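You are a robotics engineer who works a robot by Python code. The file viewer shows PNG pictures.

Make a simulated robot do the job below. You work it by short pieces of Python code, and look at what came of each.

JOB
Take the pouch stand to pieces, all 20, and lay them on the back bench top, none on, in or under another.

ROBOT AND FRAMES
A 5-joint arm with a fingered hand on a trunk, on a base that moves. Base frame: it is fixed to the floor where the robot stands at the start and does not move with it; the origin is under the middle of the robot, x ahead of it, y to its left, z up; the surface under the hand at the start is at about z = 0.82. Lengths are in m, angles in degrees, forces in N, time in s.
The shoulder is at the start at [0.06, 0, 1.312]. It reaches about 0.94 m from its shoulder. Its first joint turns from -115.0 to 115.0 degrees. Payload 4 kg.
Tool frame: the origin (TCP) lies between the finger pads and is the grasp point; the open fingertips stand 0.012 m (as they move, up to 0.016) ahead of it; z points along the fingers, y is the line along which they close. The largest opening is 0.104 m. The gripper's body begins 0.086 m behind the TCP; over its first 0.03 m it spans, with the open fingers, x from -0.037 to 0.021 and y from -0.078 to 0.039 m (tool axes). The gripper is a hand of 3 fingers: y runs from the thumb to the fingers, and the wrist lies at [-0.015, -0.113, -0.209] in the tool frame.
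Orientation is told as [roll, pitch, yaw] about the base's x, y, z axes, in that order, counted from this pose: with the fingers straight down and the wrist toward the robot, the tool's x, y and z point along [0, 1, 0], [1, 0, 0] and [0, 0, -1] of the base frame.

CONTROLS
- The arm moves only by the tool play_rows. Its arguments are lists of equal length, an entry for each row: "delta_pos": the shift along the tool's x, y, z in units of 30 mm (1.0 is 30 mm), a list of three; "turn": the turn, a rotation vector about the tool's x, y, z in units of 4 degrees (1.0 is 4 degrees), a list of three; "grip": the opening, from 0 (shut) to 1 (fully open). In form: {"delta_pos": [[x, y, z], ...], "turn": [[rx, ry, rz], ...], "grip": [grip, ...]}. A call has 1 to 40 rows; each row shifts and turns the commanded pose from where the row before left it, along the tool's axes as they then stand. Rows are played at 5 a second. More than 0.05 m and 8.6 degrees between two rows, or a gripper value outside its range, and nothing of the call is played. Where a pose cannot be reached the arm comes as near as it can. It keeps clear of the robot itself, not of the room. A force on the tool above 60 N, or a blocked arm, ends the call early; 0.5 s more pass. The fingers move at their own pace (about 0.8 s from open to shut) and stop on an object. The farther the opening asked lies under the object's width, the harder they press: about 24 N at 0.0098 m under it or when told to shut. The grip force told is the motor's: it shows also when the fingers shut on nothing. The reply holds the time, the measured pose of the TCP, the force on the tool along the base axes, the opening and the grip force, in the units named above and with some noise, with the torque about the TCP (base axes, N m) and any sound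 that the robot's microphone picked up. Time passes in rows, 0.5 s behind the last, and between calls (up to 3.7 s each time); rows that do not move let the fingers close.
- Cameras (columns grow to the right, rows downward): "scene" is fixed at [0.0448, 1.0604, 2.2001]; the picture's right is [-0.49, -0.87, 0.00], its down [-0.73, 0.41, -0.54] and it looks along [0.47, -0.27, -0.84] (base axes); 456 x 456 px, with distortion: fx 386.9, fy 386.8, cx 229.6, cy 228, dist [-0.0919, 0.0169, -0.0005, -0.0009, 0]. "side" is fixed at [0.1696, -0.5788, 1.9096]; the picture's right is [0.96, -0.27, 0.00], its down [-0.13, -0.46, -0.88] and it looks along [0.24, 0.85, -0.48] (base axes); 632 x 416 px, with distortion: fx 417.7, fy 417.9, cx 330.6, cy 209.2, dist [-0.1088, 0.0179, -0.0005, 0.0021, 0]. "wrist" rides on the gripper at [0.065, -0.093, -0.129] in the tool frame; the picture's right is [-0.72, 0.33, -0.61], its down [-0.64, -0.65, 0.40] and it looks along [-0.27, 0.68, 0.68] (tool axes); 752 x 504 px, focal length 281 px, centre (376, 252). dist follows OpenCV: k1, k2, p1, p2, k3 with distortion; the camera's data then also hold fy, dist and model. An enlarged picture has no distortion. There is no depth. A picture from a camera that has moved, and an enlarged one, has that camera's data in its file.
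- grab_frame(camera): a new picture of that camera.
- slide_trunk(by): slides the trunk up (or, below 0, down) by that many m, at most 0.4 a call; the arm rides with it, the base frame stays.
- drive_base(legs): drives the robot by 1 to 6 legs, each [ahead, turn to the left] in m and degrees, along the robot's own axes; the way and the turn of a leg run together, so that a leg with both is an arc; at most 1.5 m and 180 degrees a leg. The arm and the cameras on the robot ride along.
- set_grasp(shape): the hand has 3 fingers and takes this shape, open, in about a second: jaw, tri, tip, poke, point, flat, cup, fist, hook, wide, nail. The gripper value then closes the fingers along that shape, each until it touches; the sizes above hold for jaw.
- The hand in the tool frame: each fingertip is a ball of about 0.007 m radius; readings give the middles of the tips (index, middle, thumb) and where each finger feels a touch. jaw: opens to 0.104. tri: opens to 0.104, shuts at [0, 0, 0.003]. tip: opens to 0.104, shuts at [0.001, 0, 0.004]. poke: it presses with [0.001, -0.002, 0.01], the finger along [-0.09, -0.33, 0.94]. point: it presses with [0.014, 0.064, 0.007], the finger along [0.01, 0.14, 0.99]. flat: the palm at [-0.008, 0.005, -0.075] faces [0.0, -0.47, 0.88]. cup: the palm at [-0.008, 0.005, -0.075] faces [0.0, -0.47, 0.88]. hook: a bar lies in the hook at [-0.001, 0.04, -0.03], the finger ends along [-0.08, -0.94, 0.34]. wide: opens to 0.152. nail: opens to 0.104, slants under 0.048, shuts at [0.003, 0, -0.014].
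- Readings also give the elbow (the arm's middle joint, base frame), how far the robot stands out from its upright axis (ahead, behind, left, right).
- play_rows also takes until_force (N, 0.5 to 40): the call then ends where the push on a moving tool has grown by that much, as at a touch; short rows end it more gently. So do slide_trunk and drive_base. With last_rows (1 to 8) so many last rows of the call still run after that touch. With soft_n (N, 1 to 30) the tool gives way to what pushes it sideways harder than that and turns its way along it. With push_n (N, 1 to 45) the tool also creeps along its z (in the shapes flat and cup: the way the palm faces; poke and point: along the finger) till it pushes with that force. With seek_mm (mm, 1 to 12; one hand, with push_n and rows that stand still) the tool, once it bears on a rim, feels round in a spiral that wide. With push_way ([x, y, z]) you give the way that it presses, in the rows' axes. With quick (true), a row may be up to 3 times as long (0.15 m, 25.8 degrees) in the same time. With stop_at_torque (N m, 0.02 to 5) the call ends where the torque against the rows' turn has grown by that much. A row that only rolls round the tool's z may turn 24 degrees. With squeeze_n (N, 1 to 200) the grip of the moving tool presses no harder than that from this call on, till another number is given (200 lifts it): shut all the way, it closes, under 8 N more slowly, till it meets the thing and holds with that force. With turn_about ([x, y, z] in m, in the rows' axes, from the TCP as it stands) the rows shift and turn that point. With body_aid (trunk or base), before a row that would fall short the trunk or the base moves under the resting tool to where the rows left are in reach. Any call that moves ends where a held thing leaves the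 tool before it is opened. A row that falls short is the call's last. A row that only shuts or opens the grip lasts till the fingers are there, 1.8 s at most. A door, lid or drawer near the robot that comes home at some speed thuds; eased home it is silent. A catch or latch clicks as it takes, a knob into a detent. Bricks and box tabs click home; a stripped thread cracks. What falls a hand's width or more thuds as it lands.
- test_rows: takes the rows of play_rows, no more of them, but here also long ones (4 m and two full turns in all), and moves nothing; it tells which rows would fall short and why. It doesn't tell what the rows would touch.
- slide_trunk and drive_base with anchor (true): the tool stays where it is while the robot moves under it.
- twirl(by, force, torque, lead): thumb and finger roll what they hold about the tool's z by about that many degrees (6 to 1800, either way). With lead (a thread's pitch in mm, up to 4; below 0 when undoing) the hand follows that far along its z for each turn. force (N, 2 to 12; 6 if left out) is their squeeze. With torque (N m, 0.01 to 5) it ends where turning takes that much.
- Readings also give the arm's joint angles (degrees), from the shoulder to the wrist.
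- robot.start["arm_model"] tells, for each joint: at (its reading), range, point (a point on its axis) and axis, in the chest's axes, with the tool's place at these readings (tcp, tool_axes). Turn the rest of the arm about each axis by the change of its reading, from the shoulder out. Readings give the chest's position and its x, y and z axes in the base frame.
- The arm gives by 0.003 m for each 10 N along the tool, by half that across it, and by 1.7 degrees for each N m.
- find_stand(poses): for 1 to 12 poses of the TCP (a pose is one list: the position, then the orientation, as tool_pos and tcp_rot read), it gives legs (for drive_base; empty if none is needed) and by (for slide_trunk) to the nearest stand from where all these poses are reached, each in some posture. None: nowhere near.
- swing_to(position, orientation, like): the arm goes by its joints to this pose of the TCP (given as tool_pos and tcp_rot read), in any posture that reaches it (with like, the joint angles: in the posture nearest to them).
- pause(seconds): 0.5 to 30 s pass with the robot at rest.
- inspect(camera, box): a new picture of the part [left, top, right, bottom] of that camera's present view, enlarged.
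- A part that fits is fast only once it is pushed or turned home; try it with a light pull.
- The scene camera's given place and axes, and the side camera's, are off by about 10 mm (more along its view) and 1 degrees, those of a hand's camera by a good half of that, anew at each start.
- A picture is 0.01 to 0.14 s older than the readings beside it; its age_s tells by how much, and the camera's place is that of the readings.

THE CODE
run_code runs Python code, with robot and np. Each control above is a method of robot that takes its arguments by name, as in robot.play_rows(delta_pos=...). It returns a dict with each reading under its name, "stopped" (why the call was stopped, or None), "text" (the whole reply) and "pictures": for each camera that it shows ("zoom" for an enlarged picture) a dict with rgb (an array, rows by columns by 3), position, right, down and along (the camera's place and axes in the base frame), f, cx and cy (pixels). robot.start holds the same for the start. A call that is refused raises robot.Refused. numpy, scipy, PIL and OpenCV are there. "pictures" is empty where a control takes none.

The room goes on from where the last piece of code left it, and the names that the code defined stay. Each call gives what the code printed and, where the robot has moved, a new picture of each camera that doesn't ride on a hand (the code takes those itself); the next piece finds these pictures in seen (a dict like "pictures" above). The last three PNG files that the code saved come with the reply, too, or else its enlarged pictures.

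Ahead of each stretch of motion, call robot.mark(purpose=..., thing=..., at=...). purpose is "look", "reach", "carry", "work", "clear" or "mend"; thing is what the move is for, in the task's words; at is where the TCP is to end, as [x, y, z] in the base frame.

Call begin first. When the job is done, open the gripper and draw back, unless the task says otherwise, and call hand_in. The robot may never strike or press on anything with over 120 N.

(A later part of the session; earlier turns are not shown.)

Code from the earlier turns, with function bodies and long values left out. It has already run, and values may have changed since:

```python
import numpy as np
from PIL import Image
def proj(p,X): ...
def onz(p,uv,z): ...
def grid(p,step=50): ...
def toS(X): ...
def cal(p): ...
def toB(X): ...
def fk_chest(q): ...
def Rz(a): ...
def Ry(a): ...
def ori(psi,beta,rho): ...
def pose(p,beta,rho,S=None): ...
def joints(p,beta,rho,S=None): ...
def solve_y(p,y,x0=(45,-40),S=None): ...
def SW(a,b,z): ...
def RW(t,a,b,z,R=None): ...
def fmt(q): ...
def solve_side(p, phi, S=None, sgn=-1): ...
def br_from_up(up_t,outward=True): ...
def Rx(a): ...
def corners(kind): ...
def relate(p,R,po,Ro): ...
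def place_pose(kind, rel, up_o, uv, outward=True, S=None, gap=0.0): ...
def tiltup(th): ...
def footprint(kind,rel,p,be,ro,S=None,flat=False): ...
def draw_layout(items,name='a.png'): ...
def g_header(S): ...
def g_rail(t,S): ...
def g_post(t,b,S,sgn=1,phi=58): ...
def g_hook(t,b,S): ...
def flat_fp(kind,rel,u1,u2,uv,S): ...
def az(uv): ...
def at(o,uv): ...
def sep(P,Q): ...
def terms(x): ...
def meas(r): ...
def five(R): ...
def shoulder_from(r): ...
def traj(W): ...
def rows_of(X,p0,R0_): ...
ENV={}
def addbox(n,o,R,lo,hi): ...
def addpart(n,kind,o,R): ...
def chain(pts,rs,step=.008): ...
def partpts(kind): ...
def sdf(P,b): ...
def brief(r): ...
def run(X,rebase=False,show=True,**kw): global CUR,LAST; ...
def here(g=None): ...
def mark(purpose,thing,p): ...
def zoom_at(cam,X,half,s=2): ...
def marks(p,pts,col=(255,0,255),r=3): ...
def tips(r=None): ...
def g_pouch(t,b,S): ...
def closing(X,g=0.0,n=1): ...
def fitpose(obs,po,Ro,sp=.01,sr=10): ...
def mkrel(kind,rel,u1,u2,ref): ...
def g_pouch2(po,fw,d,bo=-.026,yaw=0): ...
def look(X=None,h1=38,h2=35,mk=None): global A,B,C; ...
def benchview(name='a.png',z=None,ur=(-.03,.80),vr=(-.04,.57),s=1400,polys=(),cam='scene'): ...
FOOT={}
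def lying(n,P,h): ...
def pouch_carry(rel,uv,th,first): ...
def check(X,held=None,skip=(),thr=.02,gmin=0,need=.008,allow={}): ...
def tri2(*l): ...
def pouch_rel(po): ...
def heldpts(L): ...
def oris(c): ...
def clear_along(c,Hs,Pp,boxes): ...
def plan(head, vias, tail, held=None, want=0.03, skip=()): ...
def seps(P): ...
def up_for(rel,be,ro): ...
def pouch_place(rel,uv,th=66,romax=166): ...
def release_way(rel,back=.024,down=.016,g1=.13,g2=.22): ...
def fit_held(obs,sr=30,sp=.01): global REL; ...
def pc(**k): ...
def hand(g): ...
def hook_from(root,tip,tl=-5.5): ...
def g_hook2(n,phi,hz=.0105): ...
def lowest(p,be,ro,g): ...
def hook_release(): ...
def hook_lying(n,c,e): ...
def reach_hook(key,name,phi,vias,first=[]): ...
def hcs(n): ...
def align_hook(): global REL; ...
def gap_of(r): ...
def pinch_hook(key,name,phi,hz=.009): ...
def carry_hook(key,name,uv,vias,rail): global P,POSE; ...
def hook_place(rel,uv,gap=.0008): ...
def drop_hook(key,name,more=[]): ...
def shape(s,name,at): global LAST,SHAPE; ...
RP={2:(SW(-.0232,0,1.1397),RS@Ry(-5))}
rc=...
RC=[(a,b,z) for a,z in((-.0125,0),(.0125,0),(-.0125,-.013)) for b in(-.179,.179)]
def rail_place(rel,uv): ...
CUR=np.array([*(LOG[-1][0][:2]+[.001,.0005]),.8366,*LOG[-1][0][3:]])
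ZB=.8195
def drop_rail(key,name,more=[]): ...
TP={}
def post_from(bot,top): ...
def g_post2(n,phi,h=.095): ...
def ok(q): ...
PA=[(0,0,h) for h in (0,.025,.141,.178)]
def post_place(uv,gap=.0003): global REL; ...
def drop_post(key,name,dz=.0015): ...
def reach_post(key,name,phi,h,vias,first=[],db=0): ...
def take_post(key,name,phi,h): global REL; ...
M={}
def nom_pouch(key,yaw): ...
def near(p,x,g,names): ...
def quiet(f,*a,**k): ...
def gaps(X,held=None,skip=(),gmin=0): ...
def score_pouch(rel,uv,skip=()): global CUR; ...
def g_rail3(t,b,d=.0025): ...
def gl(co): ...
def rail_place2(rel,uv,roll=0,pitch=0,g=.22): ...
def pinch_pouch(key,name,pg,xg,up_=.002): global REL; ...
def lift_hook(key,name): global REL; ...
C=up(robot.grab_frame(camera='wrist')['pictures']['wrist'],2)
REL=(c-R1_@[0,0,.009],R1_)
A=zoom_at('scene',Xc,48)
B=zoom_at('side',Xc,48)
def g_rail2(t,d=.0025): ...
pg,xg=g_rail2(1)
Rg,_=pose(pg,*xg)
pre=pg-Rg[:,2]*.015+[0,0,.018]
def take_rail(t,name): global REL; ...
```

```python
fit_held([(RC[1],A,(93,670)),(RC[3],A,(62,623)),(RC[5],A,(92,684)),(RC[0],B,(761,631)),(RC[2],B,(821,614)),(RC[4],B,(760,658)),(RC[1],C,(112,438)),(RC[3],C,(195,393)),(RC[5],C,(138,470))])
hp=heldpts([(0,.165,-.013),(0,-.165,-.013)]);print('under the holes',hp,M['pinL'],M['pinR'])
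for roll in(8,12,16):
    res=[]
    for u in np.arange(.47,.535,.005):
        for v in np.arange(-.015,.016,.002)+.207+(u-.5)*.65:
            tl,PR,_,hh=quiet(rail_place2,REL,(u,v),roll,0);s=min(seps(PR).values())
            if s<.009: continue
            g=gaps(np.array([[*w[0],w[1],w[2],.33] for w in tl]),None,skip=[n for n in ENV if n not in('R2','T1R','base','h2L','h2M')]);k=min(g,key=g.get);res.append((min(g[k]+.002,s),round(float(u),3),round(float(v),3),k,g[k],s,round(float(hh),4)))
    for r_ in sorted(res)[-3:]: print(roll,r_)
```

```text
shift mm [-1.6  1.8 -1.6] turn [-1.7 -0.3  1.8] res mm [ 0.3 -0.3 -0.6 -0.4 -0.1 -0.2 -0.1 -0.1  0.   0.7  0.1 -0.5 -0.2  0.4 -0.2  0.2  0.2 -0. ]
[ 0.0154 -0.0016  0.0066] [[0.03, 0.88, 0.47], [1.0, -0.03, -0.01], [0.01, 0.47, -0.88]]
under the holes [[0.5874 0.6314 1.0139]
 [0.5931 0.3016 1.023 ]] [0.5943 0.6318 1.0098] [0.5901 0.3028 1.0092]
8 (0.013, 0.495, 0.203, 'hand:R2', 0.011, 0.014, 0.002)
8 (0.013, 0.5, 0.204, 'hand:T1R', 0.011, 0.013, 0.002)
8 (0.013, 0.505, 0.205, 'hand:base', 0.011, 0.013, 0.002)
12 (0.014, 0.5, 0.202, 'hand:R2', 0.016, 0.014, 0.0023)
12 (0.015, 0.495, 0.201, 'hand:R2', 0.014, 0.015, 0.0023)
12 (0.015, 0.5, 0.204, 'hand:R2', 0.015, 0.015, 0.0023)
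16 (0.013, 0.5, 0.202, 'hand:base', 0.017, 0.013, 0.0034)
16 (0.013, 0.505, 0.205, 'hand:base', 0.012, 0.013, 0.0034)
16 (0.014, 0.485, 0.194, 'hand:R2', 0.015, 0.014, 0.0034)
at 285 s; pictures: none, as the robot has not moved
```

```python
tail,P,POSE,hh=rail_place2(REL,(.498,.2025),12,0)
p0=CUR[:3].copy()
head=[here(),(p0+[.002,-.003,.022],CUR[3],CUR[4],0,.1)]
vias=[(np.array([.63,.38,1.075]),50,36,0,.22),(np.array([.675,.28,1.02]),53,33,0,.22),(np.array([.672,.255,.95]),54,32,0,.22)]
W=plan(head,vias,tail,held=('rail',REL),want=.03);X=traj(W);print(X.round(3))
okk=check(X,held=('rail',REL),thr=.035,gmin=.2,allow={'part:bench':0,'hand:bench':0,'part:T1L':.002});print(okk)
```

```text
place [0.6524 0.2433 0.8336] 56 35 rail gap 0 middle over bench 0.0023 [[0.355, 0.094], [0.656, 0.288], [0.643, 0.308], [0.342, 0.115]] {'h2M': 0.035, 'h2L': 0.016, 'base': 0.015, 'R2': 0.015, 'p1M': 0.053}
vias [([0.612, 0.423, 1.057], 47, 38), ([0.667, 0.288, 0.972], 50, 35), ([0.66, 0.259, 0.929], 53, 35)]
[[ 0.591  0.452  1.03  45.689 38.615  0.   ]
 [ 0.591  0.452  1.041 45.689 38.615  0.   ]
 [ 0.594  0.448  1.053 45.732 38.586  0.   ]
 [ 0.614  0.42   1.057 46.883 37.769  0.   ]
 [ 0.632  0.387  1.048 47.691 36.8    0.   ]
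 [ 0.649  0.352  1.026 48.381 35.75   0.   ]
 [ 0.662  0.319  1.    49.166 34.92   0.   ]
 [ 0.667  0.288  0.971 50.327 34.566  0.   ]
 [ 0.661  0.263  0.937 52.749 34.571  0.   ]
 [ 0.653  0.245  0.902 55.3   34.532  0.   ]
 [ 0.652  0.243  0.876 55.569 34.523  0.   ]
 [ 0.652  0.243  0.854 55.569 34.523  0.   ]
 [ 0.652  0.243  0.84  55.569 34.523  0.   ]
 [ 0.652  0.243  0.836 55.569 34.523  0.   ]]
rows 13 near: {'part:T1L': (0.0043, 0.0), 'part:T1R': (0.0136, 0.0), 'hand:T1R': (0.0218, 11.7), 'part:h2L': (0.0195, 13.0), 'part:base': (0.0126, 13.0), 'hand:base': (0.0207, 13.0), 'part:bench': (0.002, 13.0), 'part:R2': (0.0125, 12.0), 'hand:bench': (0.0028, 13.0), 'hand:R2': (0.0185, 13.0)}  
True
at 285 s; pictures: none, as the robot has not moved
```

```python
for k in('T1R','T1L'):
    pts=np.array([TP[k][0]+TP[k][1]@q for q in PA]);print(k,[proj(cal(im),pts).round(0).tolist() for im in(A,B,C)])
bt=tri2(B,(758,727),C,(1104,898));print(bt,TP['T1R'][0]+TP['T1R'][1]@PA[2])
bt=tri2(A,(89,684),C,(279,534));print(bt,TP['T1L'][0]+TP['T1L'][1]@PA[2])
```

```text
T1R [[[646.0, 525.0], [658.0, 499.0], [717.0, 368.0], [737.0, 322.0]], [[752.0, 972.0], [754.0, 929.0], [762.0, 722.0], [765.0, 653.0]], [[924.0, 934.0], [947.0, 929.0], [1105.0, 895.0], [1189.0, 877.0]]]
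T1L [[[61.0, 821.0], [65.0, 797.0], [86.0, 679.0], [94.0, 638.0]], [[516.0, 472.0], [516.0, 433.0], [515.0, 246.0], [514.0, 183.0]], [[379.0, 680.0], [367.0, 660.0], [284.0, 527.0], [242.0, 459.0]]]
[-0.0056 -0.1636  0.9706] [0.0007, 0.0007]
[0.5901 0.3027 0.9706] [0.5913 0.303  0.9719]
[-0.007   0.1656  0.9706] [0.0004, 0.0004]
[0.5931 0.6319 0.9706] [0.5955 0.632  0.9719]
at 285 s; pictures: none, as the robot has not moved
```

```python
tail[0]=(*tail[0][:4],.18);tail[1]=(tail[1][0]-[0,0,.0015],*tail[1][1:4],.07)
vias=[(w[0],w[1],w[2],0,.19) for w in W[2:5]]
W=plan(head,vias,tail,held=('rail',REL),want=.03);X=traj(W)
if check(X,held=('rail',REL),thr=.035,gmin=.2,allow={'part:bench':0,'hand:bench':0,'part:T1L':.002}):
    mark('carry','lower rail',X[-1,:3]);r=run(X)
    look(None,52,52,heldpts(RC))
```

```text
vias [([0.61, 0.426, 1.057], 47, 38), ([0.668, 0.289, 0.972], 50, 34), ([0.659, 0.258, 0.928], 54, 34)]
rows 15 near: {'part:T1L': (0.0043, 0.0), 'part:T1R': (0.0136, 0.0), 'hand:T1R': (0.0218, 13.0), 'part:h2L': (0.0195, 14.0), 'part:base': (0.0126, 15.0), 'part:R2': (0.0125, 13.3), 'hand:base': (0.0207, 15.0), 'hand:bench': (0.0013, 15.0), 'part:bench': (0.0005, 15.0), 'hand:R2': (0.0176, 15.0)}  
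time_s: 288.5 | tool_pos: [0.6529, 0.242, 0.8357] | ft_force: [0.1, -1.0, 1.2] | torque: [0.01, 0.07, 0.01] | width: 0.0181 | gripper_force: 18.0 | shape: jaw | fingertips: [[0.0075, 0.0151, 0.004], [-0.0095, 0.0157, 0.0042], [0.0017, -0.0201, 0.0028]] | touch: [[0.0065, 0.0116, 0.0042], [-0.01, 0.0108, 0.0042], [0.0013, -0.0162, 0.0037]] | joint angles: [29.3, 57.8, 0.0, 120.8, 0.0, -54.4, 34.6] | joints allow a turn about the tool's z of: [0.0, 0.0] | chest position: [0.0745, 0.1174, 1.1905]
   err mm [ 0.5 -1.3  1.6] deg [ 0.1  -0.27 -0.25] shoulder [0.1231 0.1514 1.1891]
at 289 s; pictures: scene, side, a.png, b.png, c.png
```

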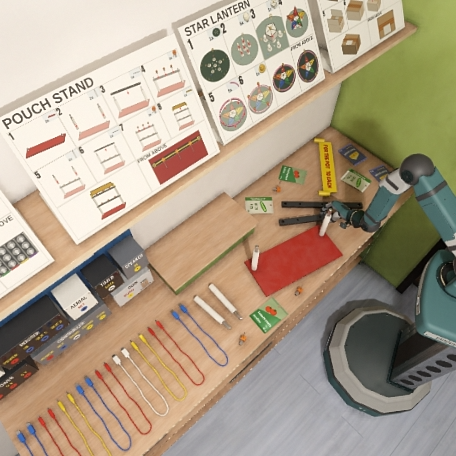

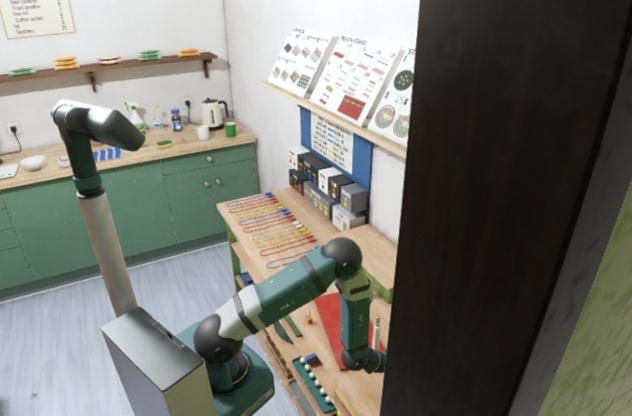

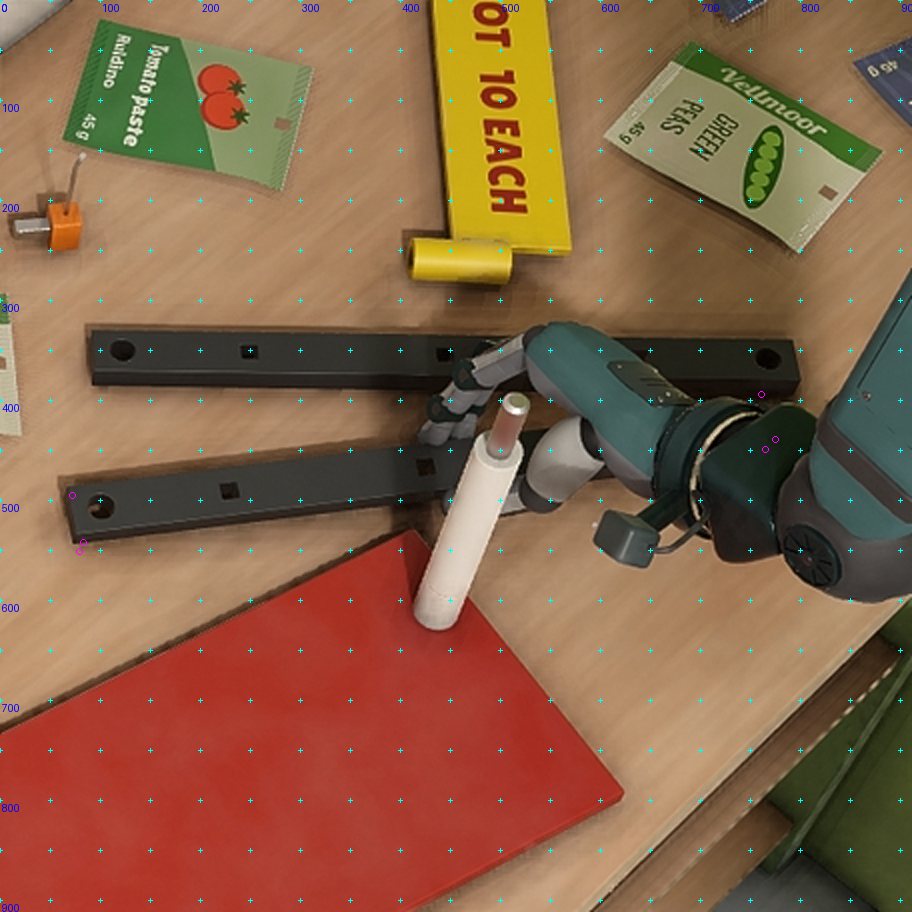

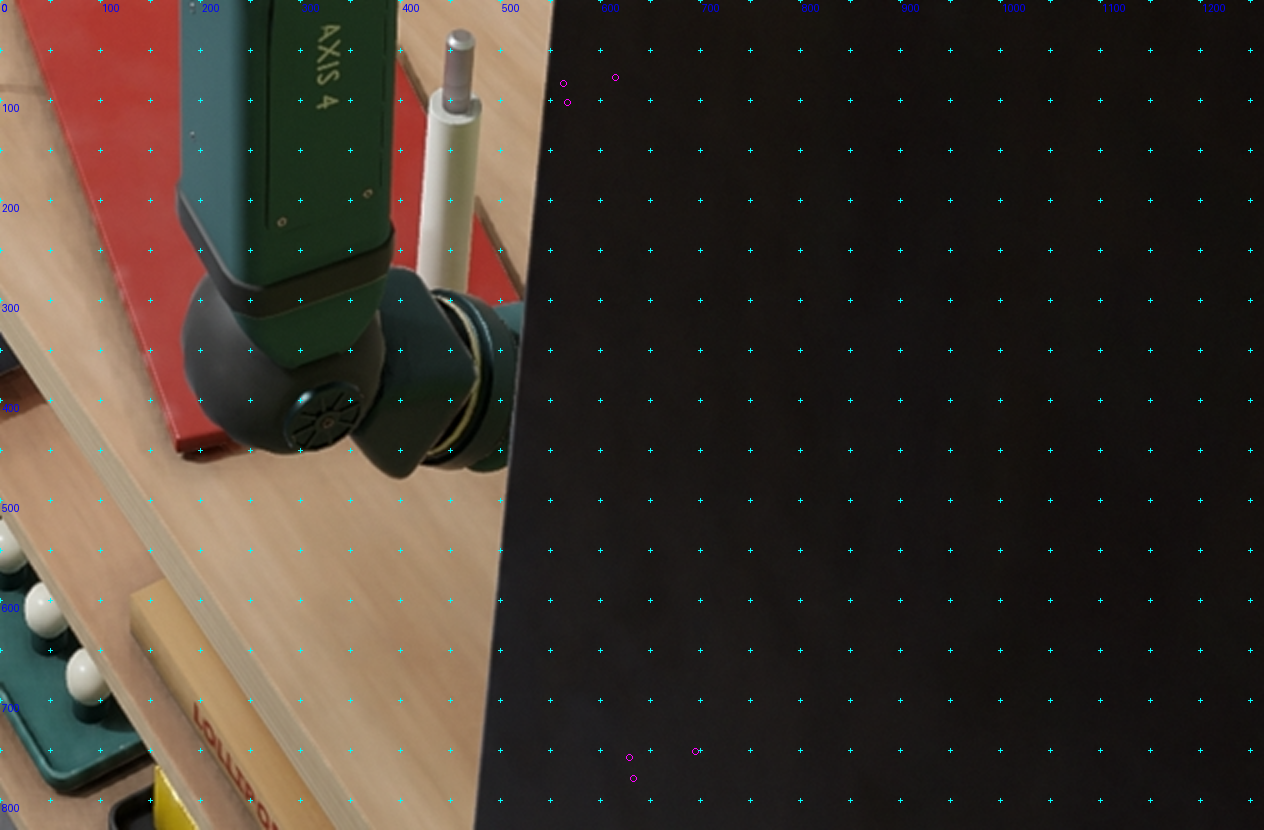

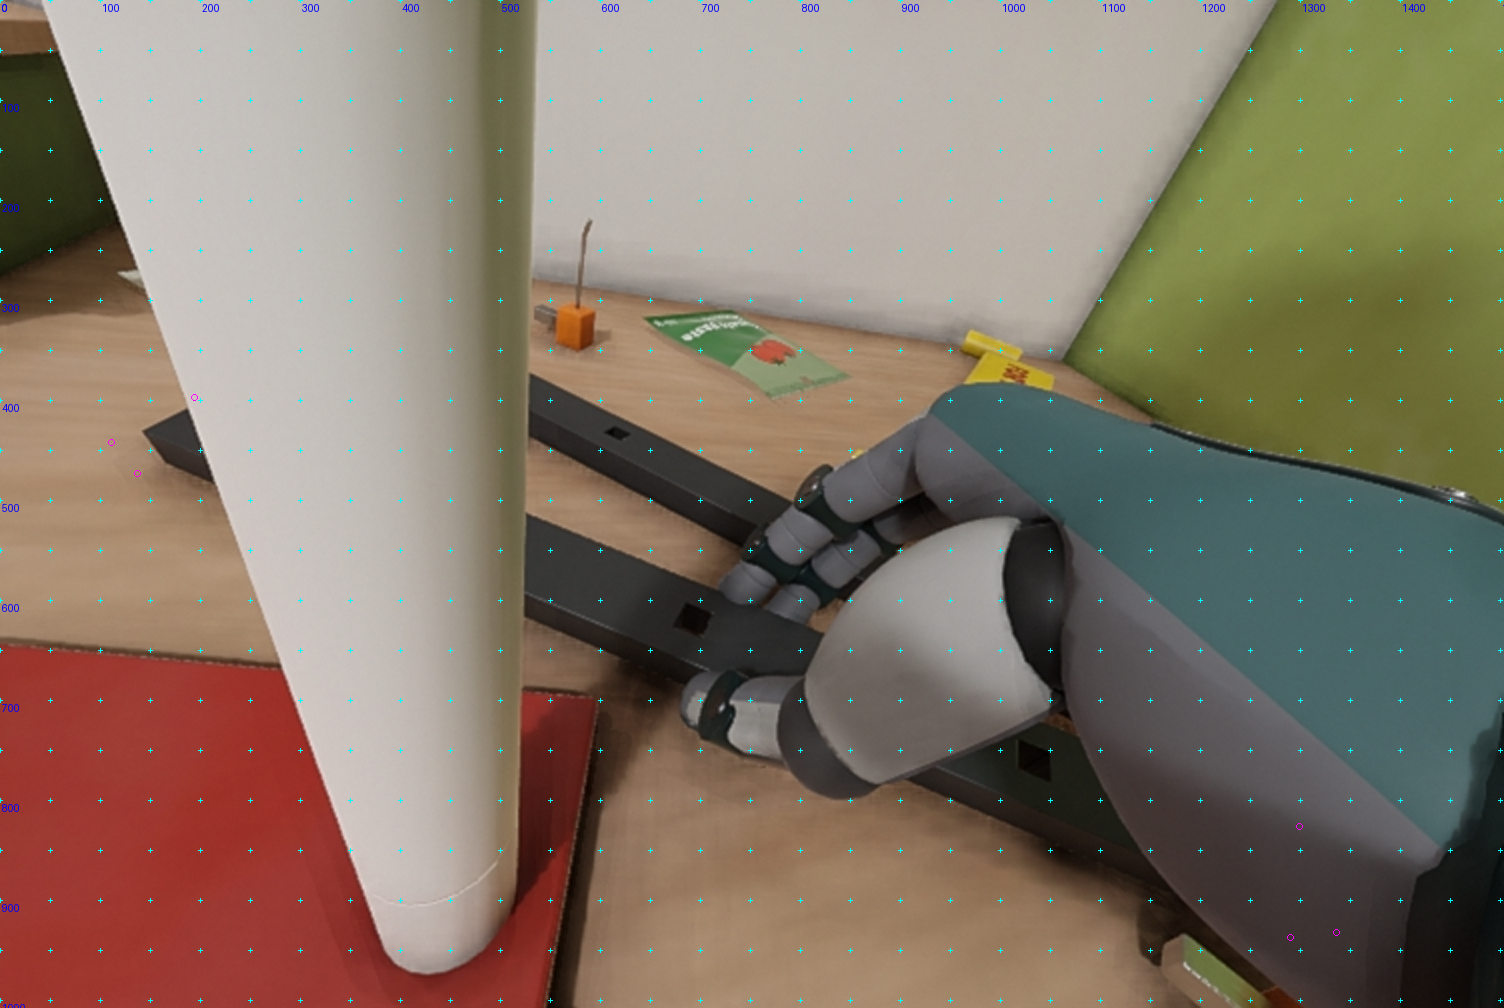

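```python
addpart('R1','rail',*POSE);FOOT['R1']=P;p=CUR[:3].copy();be,ro=CUR[3:5]
X=traj([here(.2),(p+[0,0,.001],be,ro,.32,.02),(p+[0,0,.03],be,ro,.35,.1),(p+[-.003,-.008,.085],be,ro+4,.42,.2)])
if check(X,thr=.03,allow={'hand:bench':0,'hand:R1':-.005}):
    mark('clear','lower rail',X[-1,:3]);r=run(X)
Xc=SW(0,0,.92)
A=zoom_at('scene',Xc,52);B=zoom_at('side',Xc,55)
mk=np.array([TP[k][0]+TP[k][1]@q for q in PA for k in('T1L','T1R')])
for im,n in((A,'a'),(B,'b')): Image.fromarray(grid(marks(im,mk))).save(n+'.png')
px=benchview('c.png',ur=(.15,.98),polys=list(FOOT.values()))
```

```text
rows 6 near: {'hand:base': (0.0184, 2.3), 'hand:bench': (0.0009, 1.0), 'hand:R2': (0.015, 2.0), 'hand:T1R': (0.0218, 2.7), 'hand:R1': (-0.0034, 0.0)}  
time_s: 290.6 | tool_pos: [0.6491, 0.2332, 0.9209] | ft_force: [-0.5, -0.1, -0.3] | torque: [0.01, 0.03, 0.0] | width: 0.0423 | gripper_force: 0.1 | shape: jaw | fingertips: [[0.0057, 0.0293, 0.0044], [-0.0108, 0.0294, 0.0039], [0.0004, -0.0284, 0.0031]] | joint angles: [30.3, 42.7, 0.0, 128.7, 0.0, -47.0, 38.6] | joints allow a turn about the tool's z of: [0.0, 0.0] | chest position: [0.0748, 0.1175, 1.1904]
   err mm [-0.3 -2.1  1.8] deg [ 0.09  0.05 -0.2 ] shoulder [0.1228 0.151  1.1898]
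at 291 s; pictures: scene, side, a.png, b.png, c.png
```

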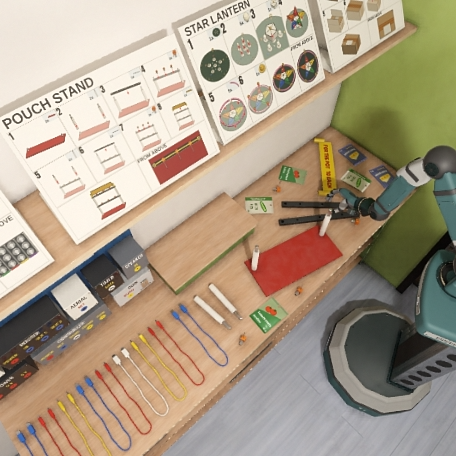

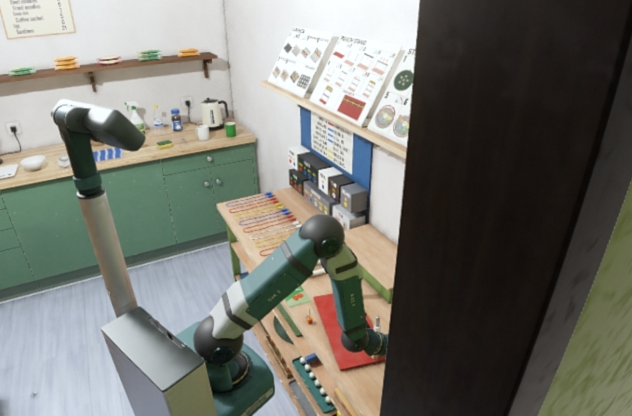

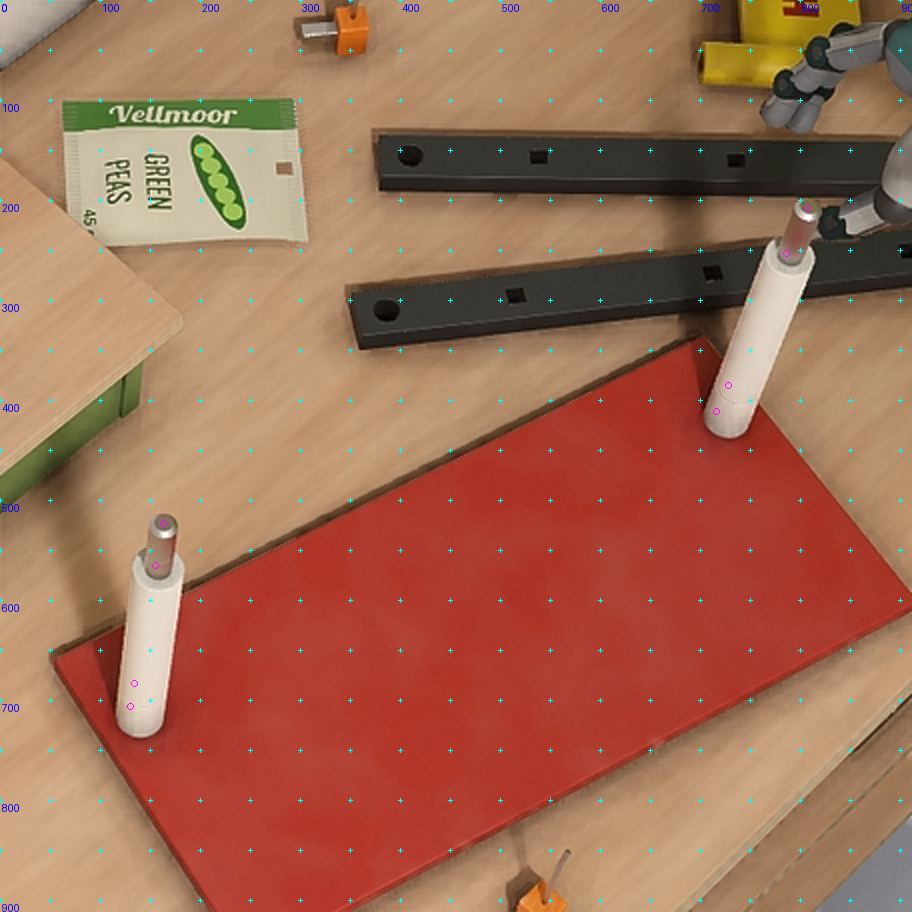

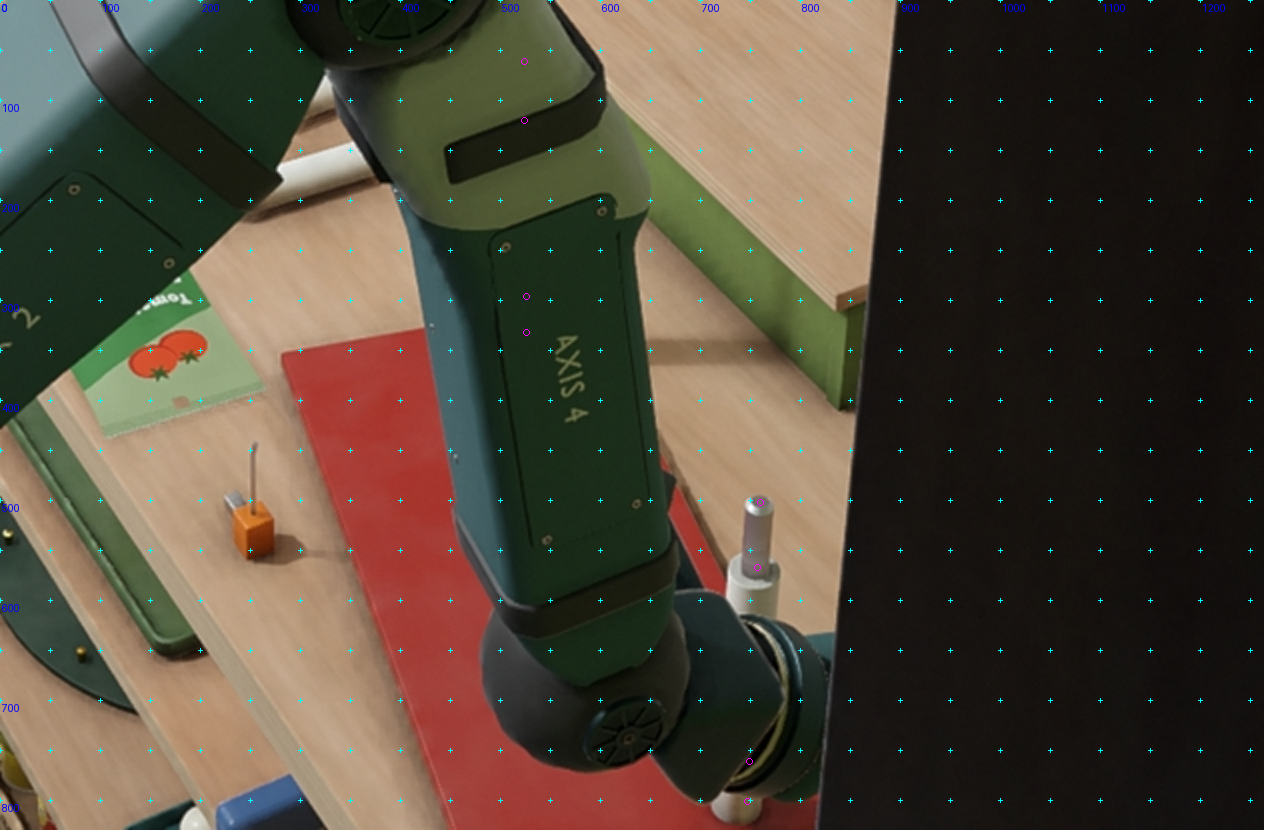

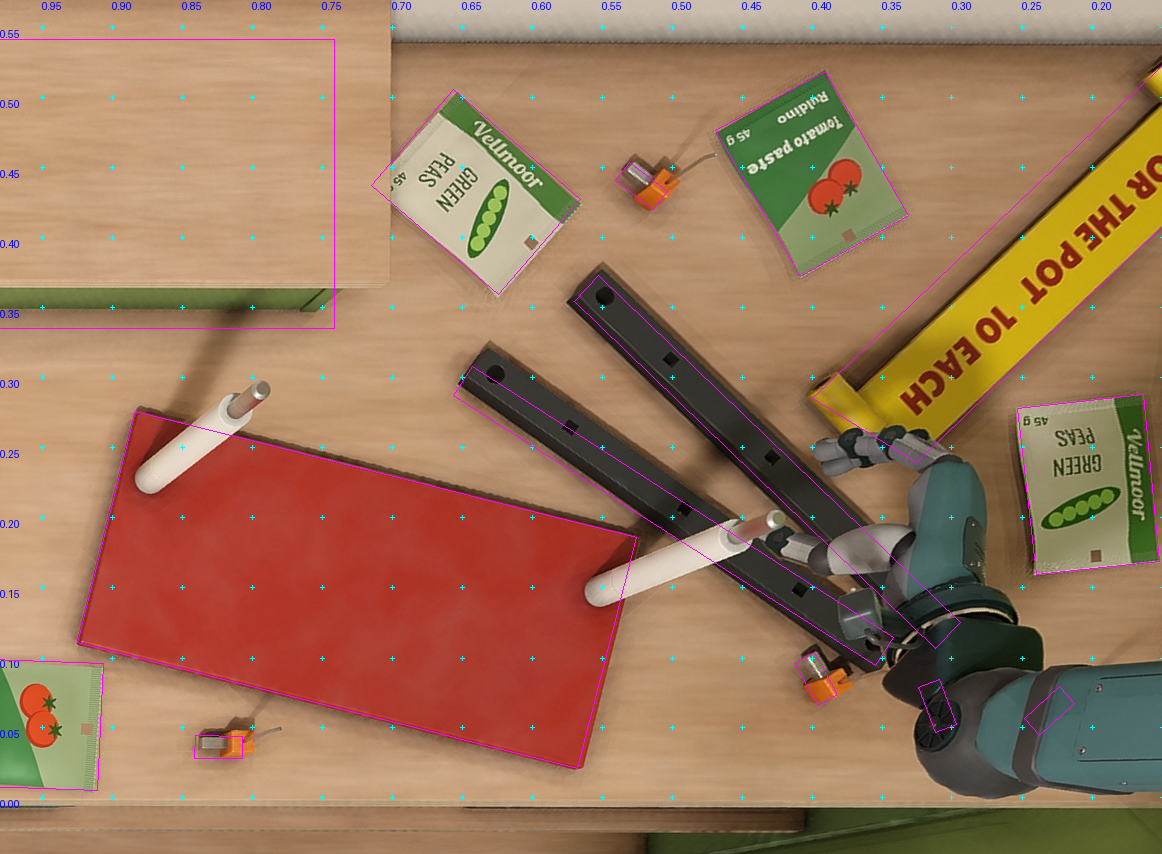

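```python
bL=onz(cal(A),(140,717),.8315);bR=onz(cal(A),(727,417),.8315);tR=tri2(A,(807,208),B,(759,501));tL=onz(cal(A),(163,522),1.0095);print(toS(bL),toS(tL),toS(bR),toS(tR))
TP['T1L']=post_from(bL,tL);TP['T1R']=post_from(bR,tR)
for k in('T1L','T1R'): addpart(k,'post',*TP[k])
Pr=FOOT['R1']+np.array([[0,0],[-.002,.007],[-.002,.007],[0,.001]]);lying('R1',Pr,.013)
ENV0={k:list(v) for k,v in ENV.items()};FOOT0=dict(FOOT);REL0=REL
try:
  for order in(('T1R','T1L'),('T1L','T1R')):
    ENV.clear();ENV.update({k:list(v) for k,v in ENV0.items()});FOOT.clear();FOOT.update(FOOT0)
    for key,uv in zip(order,((.992,.215),(.936,.215))):
        pg,xg=g_post2(key,52,.095);Rg,_=pose(pg,*xg)
        print(key,pg,xg,fmt(joints(pg,*xg)[0]),fmt(joints(pg-Rg[:,2]*.05,xg[0]-1,xg[1]-2)[0]),{k:v for k,v in gaps(np.array([[*pg,*xg,.5],[*(pg-Rg[:,2]*.05),*xg,.55]])).items() if v<.035})
        ENV.pop(key);REL=relate(pg,pose(pg,*xg)[0],*TP[key]);tl,Pq,po_=post_place(uv);print({k:v for k,v in gaps(traj(tl),('post',REL),skip=('bench',),gmin=.28).items() if v<.035})
        addpart(key,'post',*po_);FOOT[key]=Pq
finally:
    ENV.clear();ENV.update(ENV0);FOOT.clear();FOOT.update(FOOT0);REL=REL0
```

```text
[-0.0059 -0.1631  1.0093] [0.0002, 0.0002]
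[-0.0068  0.1657  0.8315] [-0.0054  0.1653  1.0095] [-0.0053 -0.165   0.8315] [-0.0059 -0.1631  1.0093]
T1R [0.5893 0.3011 0.9295] [60.5881 64.0913] [ 22  45 138 -64  64] [ 26  37 145 -62  62] {'hand:T1R': 0.011}
place [0.5467 0.742  0.8343] 50 -51 tilt 1.5 [-20  69  75 -14 -51] finger gap 0.001 [[0.967, 0.301], [0.988, 0.304], [1.017, 0.129], [0.996, 0.126]] {'riser': 0.031, 'T2L': 0.03, 'p1L': 0.026}
{'part:riser': 0.03, 'hand:T2L': 0.008, 'part:p1L': 0.026}
T1L [0.5941 0.6303 0.9295] [60.2961 65.2617] [ -7  54 104 -38  65] [ -4  46 112 -37  63] {'hand:T1L': 0.015}
place [0.5596 0.688  0.8343] 50 -51 tilt 1.5 [-17  65  85 -20 -51] finger gap 0.001 [[0.906, 0.299], [0.927, 0.304], [0.966, 0.131], [0.945, 0.126]] {'base': 0.024, 'riser': 0.031, 'p1L': 0.028, 'T1R': 0.029}
{'part:riser': 0.031, 'hand:base': 0.007, 'part:base': 0.026, 'part:p1L': 0.029, 'hand:h1M': 0.034, 'hand:T1R': 0.003, 'part:T1R': 0.031}
T1L [0.5941 0.6303 0.9295] [60.2961 65.2617] [ -7  54 104 -38  65] [ -4  46 112 -37  63] {'hand:T1L': 0.015}
place [0.5467 0.742  0.8343] 50 -51 tilt 1.5 [-20  69  75 -14 -51] finger gap 0.001 [[0.967, 0.301], [0.988, 0.304], [1.017, 0.129], [0.996, 0.126]] {'riser': 0.031, 'T2L': 0.03, 'p1L': 0.026}
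{'part:riser': 0.03, 'hand:T2L': 0.008, 'part:p1L': 0.026}
T1R [0.5893 0.3011 0.9295] [60.5881 64.0913] [ 22  45 138 -64  64] [ 26  37 145 -62  62] {'hand:T1R': 0.011}
place [0.5596 0.688  0.8343] 50 -51 tilt 1.5 [-17  65  85 -20 -51] finger gap 0.001 [[0.906, 0.299], [0.927, 0.304], [0.966, 0.131], [0.945, 0.126]] {'base': 0.024, 'riser': 0.031, 'p1L': 0.028, 'T1L': 0.029}
{'part:riser': 0.031, 'hand:base': 0.007, 'part:base': 0.026, 'part:p1L': 0.029, 'hand:h1M': 0.034, 'hand:T1L': 0.003, 'part:T1L': 0.031}
at 291 s; pictures: none, as the robot has not moved
```

```python
def post_place(uv,gap=.0003,roll=0):
    global REL
    ax=REL[1][:,2];upt=np.cross(ax,[0,1,0]);upt*=-np.sign(upt[2]);upt/=np.linalg.norm(upt);REL=(REL[0],np.stack([upt,np.cross(ax,upt),ax],1)@Rz(roll))
    for tl in np.arange(0,5,.25):
        pp,be,ro=place_pose('post',REL,(np.cos(np.radians(tl)),0,np.sin(np.radians(tl))),uv,gap=gap)
        if lowest(pp,be,ro,.18)-ZB>.0008: break
    R,_=pose(pp,be,ro);o=pp+R@REL[0];Ro=R@REL[1]
    P=toB(np.array([o+Ro@[0,b,z] for b,z in((-.0105,0),(.0105,0),(.0105,.178),(-.0105,.178))]))
    print('place',pp,round(be),round(ro),'tilt',tl,'y up',R[2,1].round(2),fmt(joints(pp,be,ro)[0]),'finger gap',round(lowest(pp,be,ro,.18)-ZB,4),P.round(3).tolist(),{k:v for k,v in seps(P).items() if v<.06})
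    return [(pp+[0,0,.05],be,ro+2,0,.28),(pp,be,ro,0,.08)],P,(o,Ro@Ry(-tl))
pg,xg=g_post2('T1R',52,.095);Rg,_=pose(pg,*xg);pre=pg-Rg[:,2]*.02
W=plan([here()],[(np.array([.62,.235,.945]),57,52,.5,.2)],[(pg-Rg[:,2]*.042+[.003,0,0],xg[0]-1,xg[1]-2,.55,.18),(pre,xg[0],xg[1],.52,.1)],want=.025);X=traj(W);print(X.round(3))
if check(X,thr=.035,allow={'hand:T1R':.006}):
    mark('reach','lower right post',pg);r=run(X)
    look(pg,40,40,np.array([TP['T1R'][0]+TP['T1R'][1]@q for q in PA]))
```

```text
vias [([0.579, 0.254, 0.932], 56, 55)]
[[ 0.649  0.235  0.919 55.569 38.523  0.42 ]
 [ 0.63   0.236  0.92  55.578 41.743  0.431]
 [ 0.599  0.242  0.923 55.66  48.055  0.459]
 [ 0.579  0.253  0.931 55.881 54.912  0.497]
 [ 0.574  0.271  0.954 59.21  61.505  0.548]
 [ 0.577  0.283  0.951 60.401 63.711  0.54 ]
 [ 0.581  0.288  0.942 60.588 64.091  0.52 ]]
rows 6 near: {'hand:T1R': (0.0142, 6.0)}  
time_s: 292.3 | tool_pos: [0.5814, 0.287, 0.9434] | ft_force: [0.3, -0.9, -0.8] | torque: [-0.01, -0.01, 0.0] | width: 0.0541 | gripper_force: 0.0 | shape: jaw | fingertips: [[0.0057, 0.0342, 0.0047], [-0.0111, 0.0339, 0.0045], [0.0007, -0.0352, 0.003]] | joint angles: [23.8, 42.1, 0.0, 141.2, 0.0, -64.0, 64.0] | joints allow a turn about the tool's z of: [0.0, 0.0] | chest position: [0.0747, 0.1174, 1.1905]
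   err mm [ 0.7 -1.   1.4] deg [-0.05 -0.1  -0.11] shoulder [0.1225 0.1525 1.1896]
at 292 s; pictures: scene, side, a.png, b.png, c.png
```

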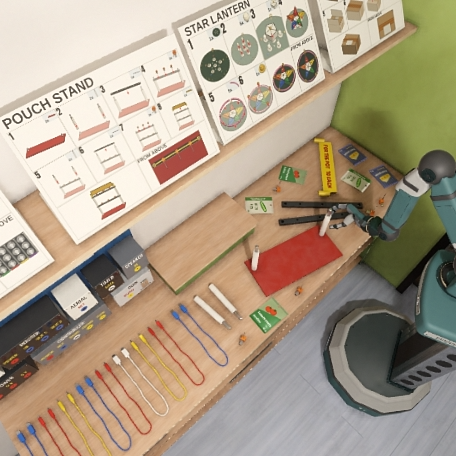

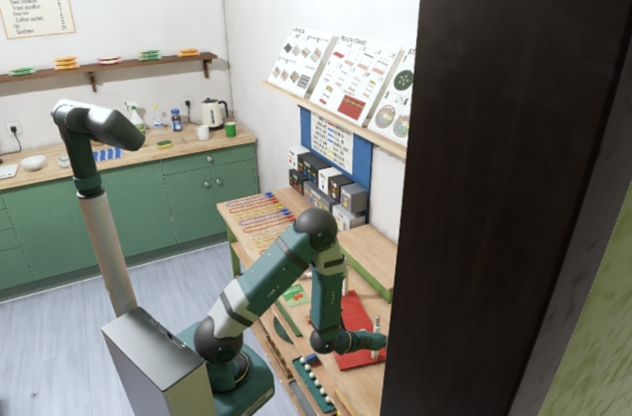

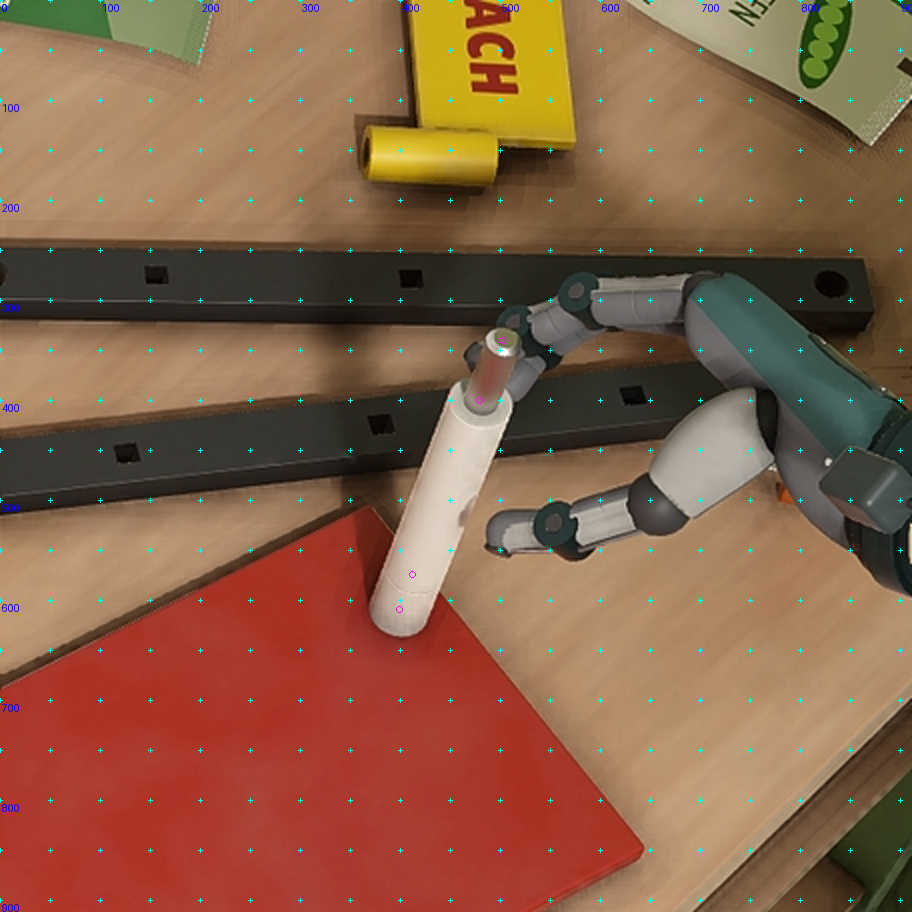

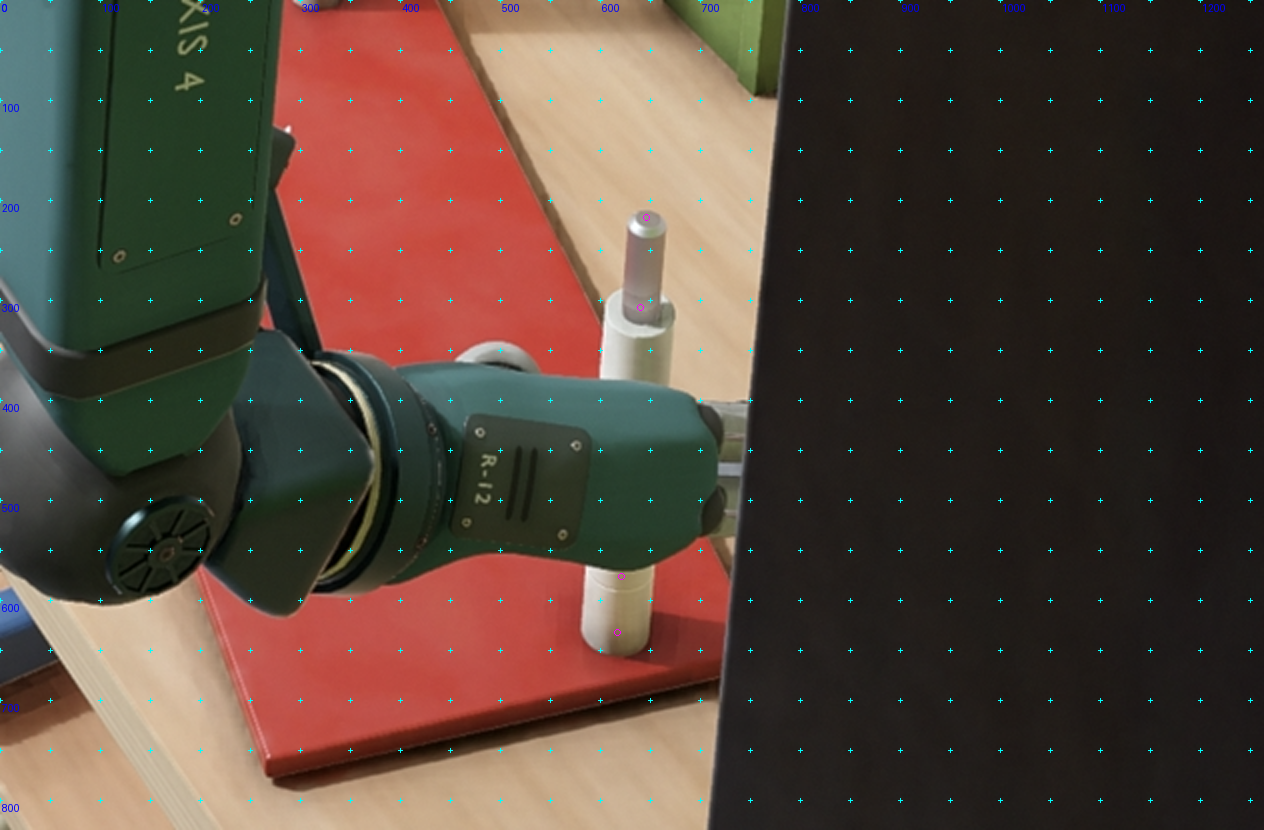

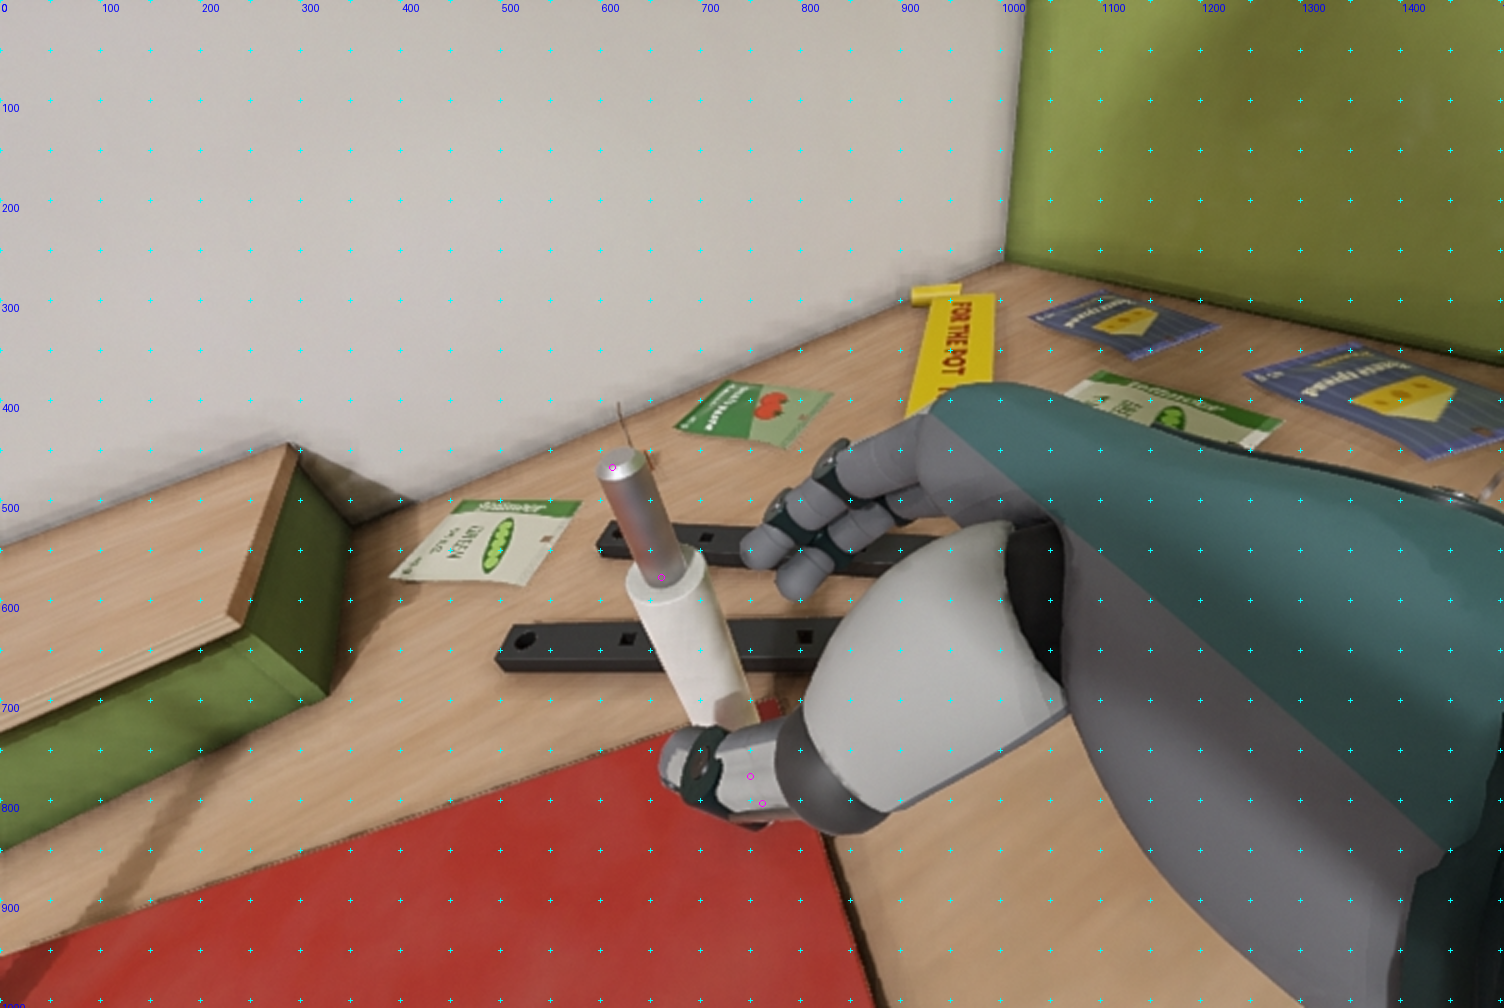

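```python
print(take_post('T1R','lower right post',52,.095))
look(None,40,40,heldpts(PA))
```

```text
rows 4 near: {'hand:T1R': (0.0075, 4.0)}  
time_s: 294.8 | tool_pos: [0.5895, 0.299, 0.9301] | ft_force: [1.1, -0.6, 0.7] | torque: [0.0, -0.01, 0.04] | width: 0.0141 | gripper_force: 15.0 | shape: jaw | fingertips: [[0.0063, 0.0126, 0.0047], [-0.0109, 0.0146, 0.0031], [0.0001, -0.0177, 0.0034]] | touch: [[0.0047, 0.009, 0.0025], [-0.01, 0.0091, 0.0052], [0.0, -0.0133, 0.0028]] | joint angles: [22.6, 44.9, 0.0, 138.3, 0.0, -63.9, 64.0] | joints allow a turn about the tool's z of: [0.0, 0.0] | chest position: [0.0747, 0.1175, 1.1904]
   err mm [ 0.2 -2.1  0.6] deg [-0.1  -0.19 -0.21] shoulder [0.1224 0.1524 1.189 ]
time_s: 296.5 | tool_pos: [0.5893, 0.2999, 0.9641] | ft_force: [-0.9, 0.6, -0.2] | torque: [-0.01, 0.02, 0.0] | width: 0.0139 | gripper_force: 14.8 | shape: jaw | fingertips: [[0.006, 0.0115, 0.0039], [-0.0109, 0.0146, 0.0031], [0.0, -0.0175, 0.0029]] | touch: [[0.0046, 0.0085, 0.0028], [-0.0106, 0.0088, 0.0047], [-0.0017, -0.0115, 0.0018]] | joint angles: [22.5, 37.7, 0.0, 140.9, 0.0, -59.3, 64.0] | joints allow a turn about the tool's z of: [0.0, 0.0] | chest position: [0.0748, 0.1175, 1.1904]
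   err mm [ 0.1 -1.6  0.6] deg [-0.05 -0.11 -0.26] shoulder [0.1229 0.1526 1.1888]
True
at 297 s; pictures: scene, side, a.png, b.png, c.png
```

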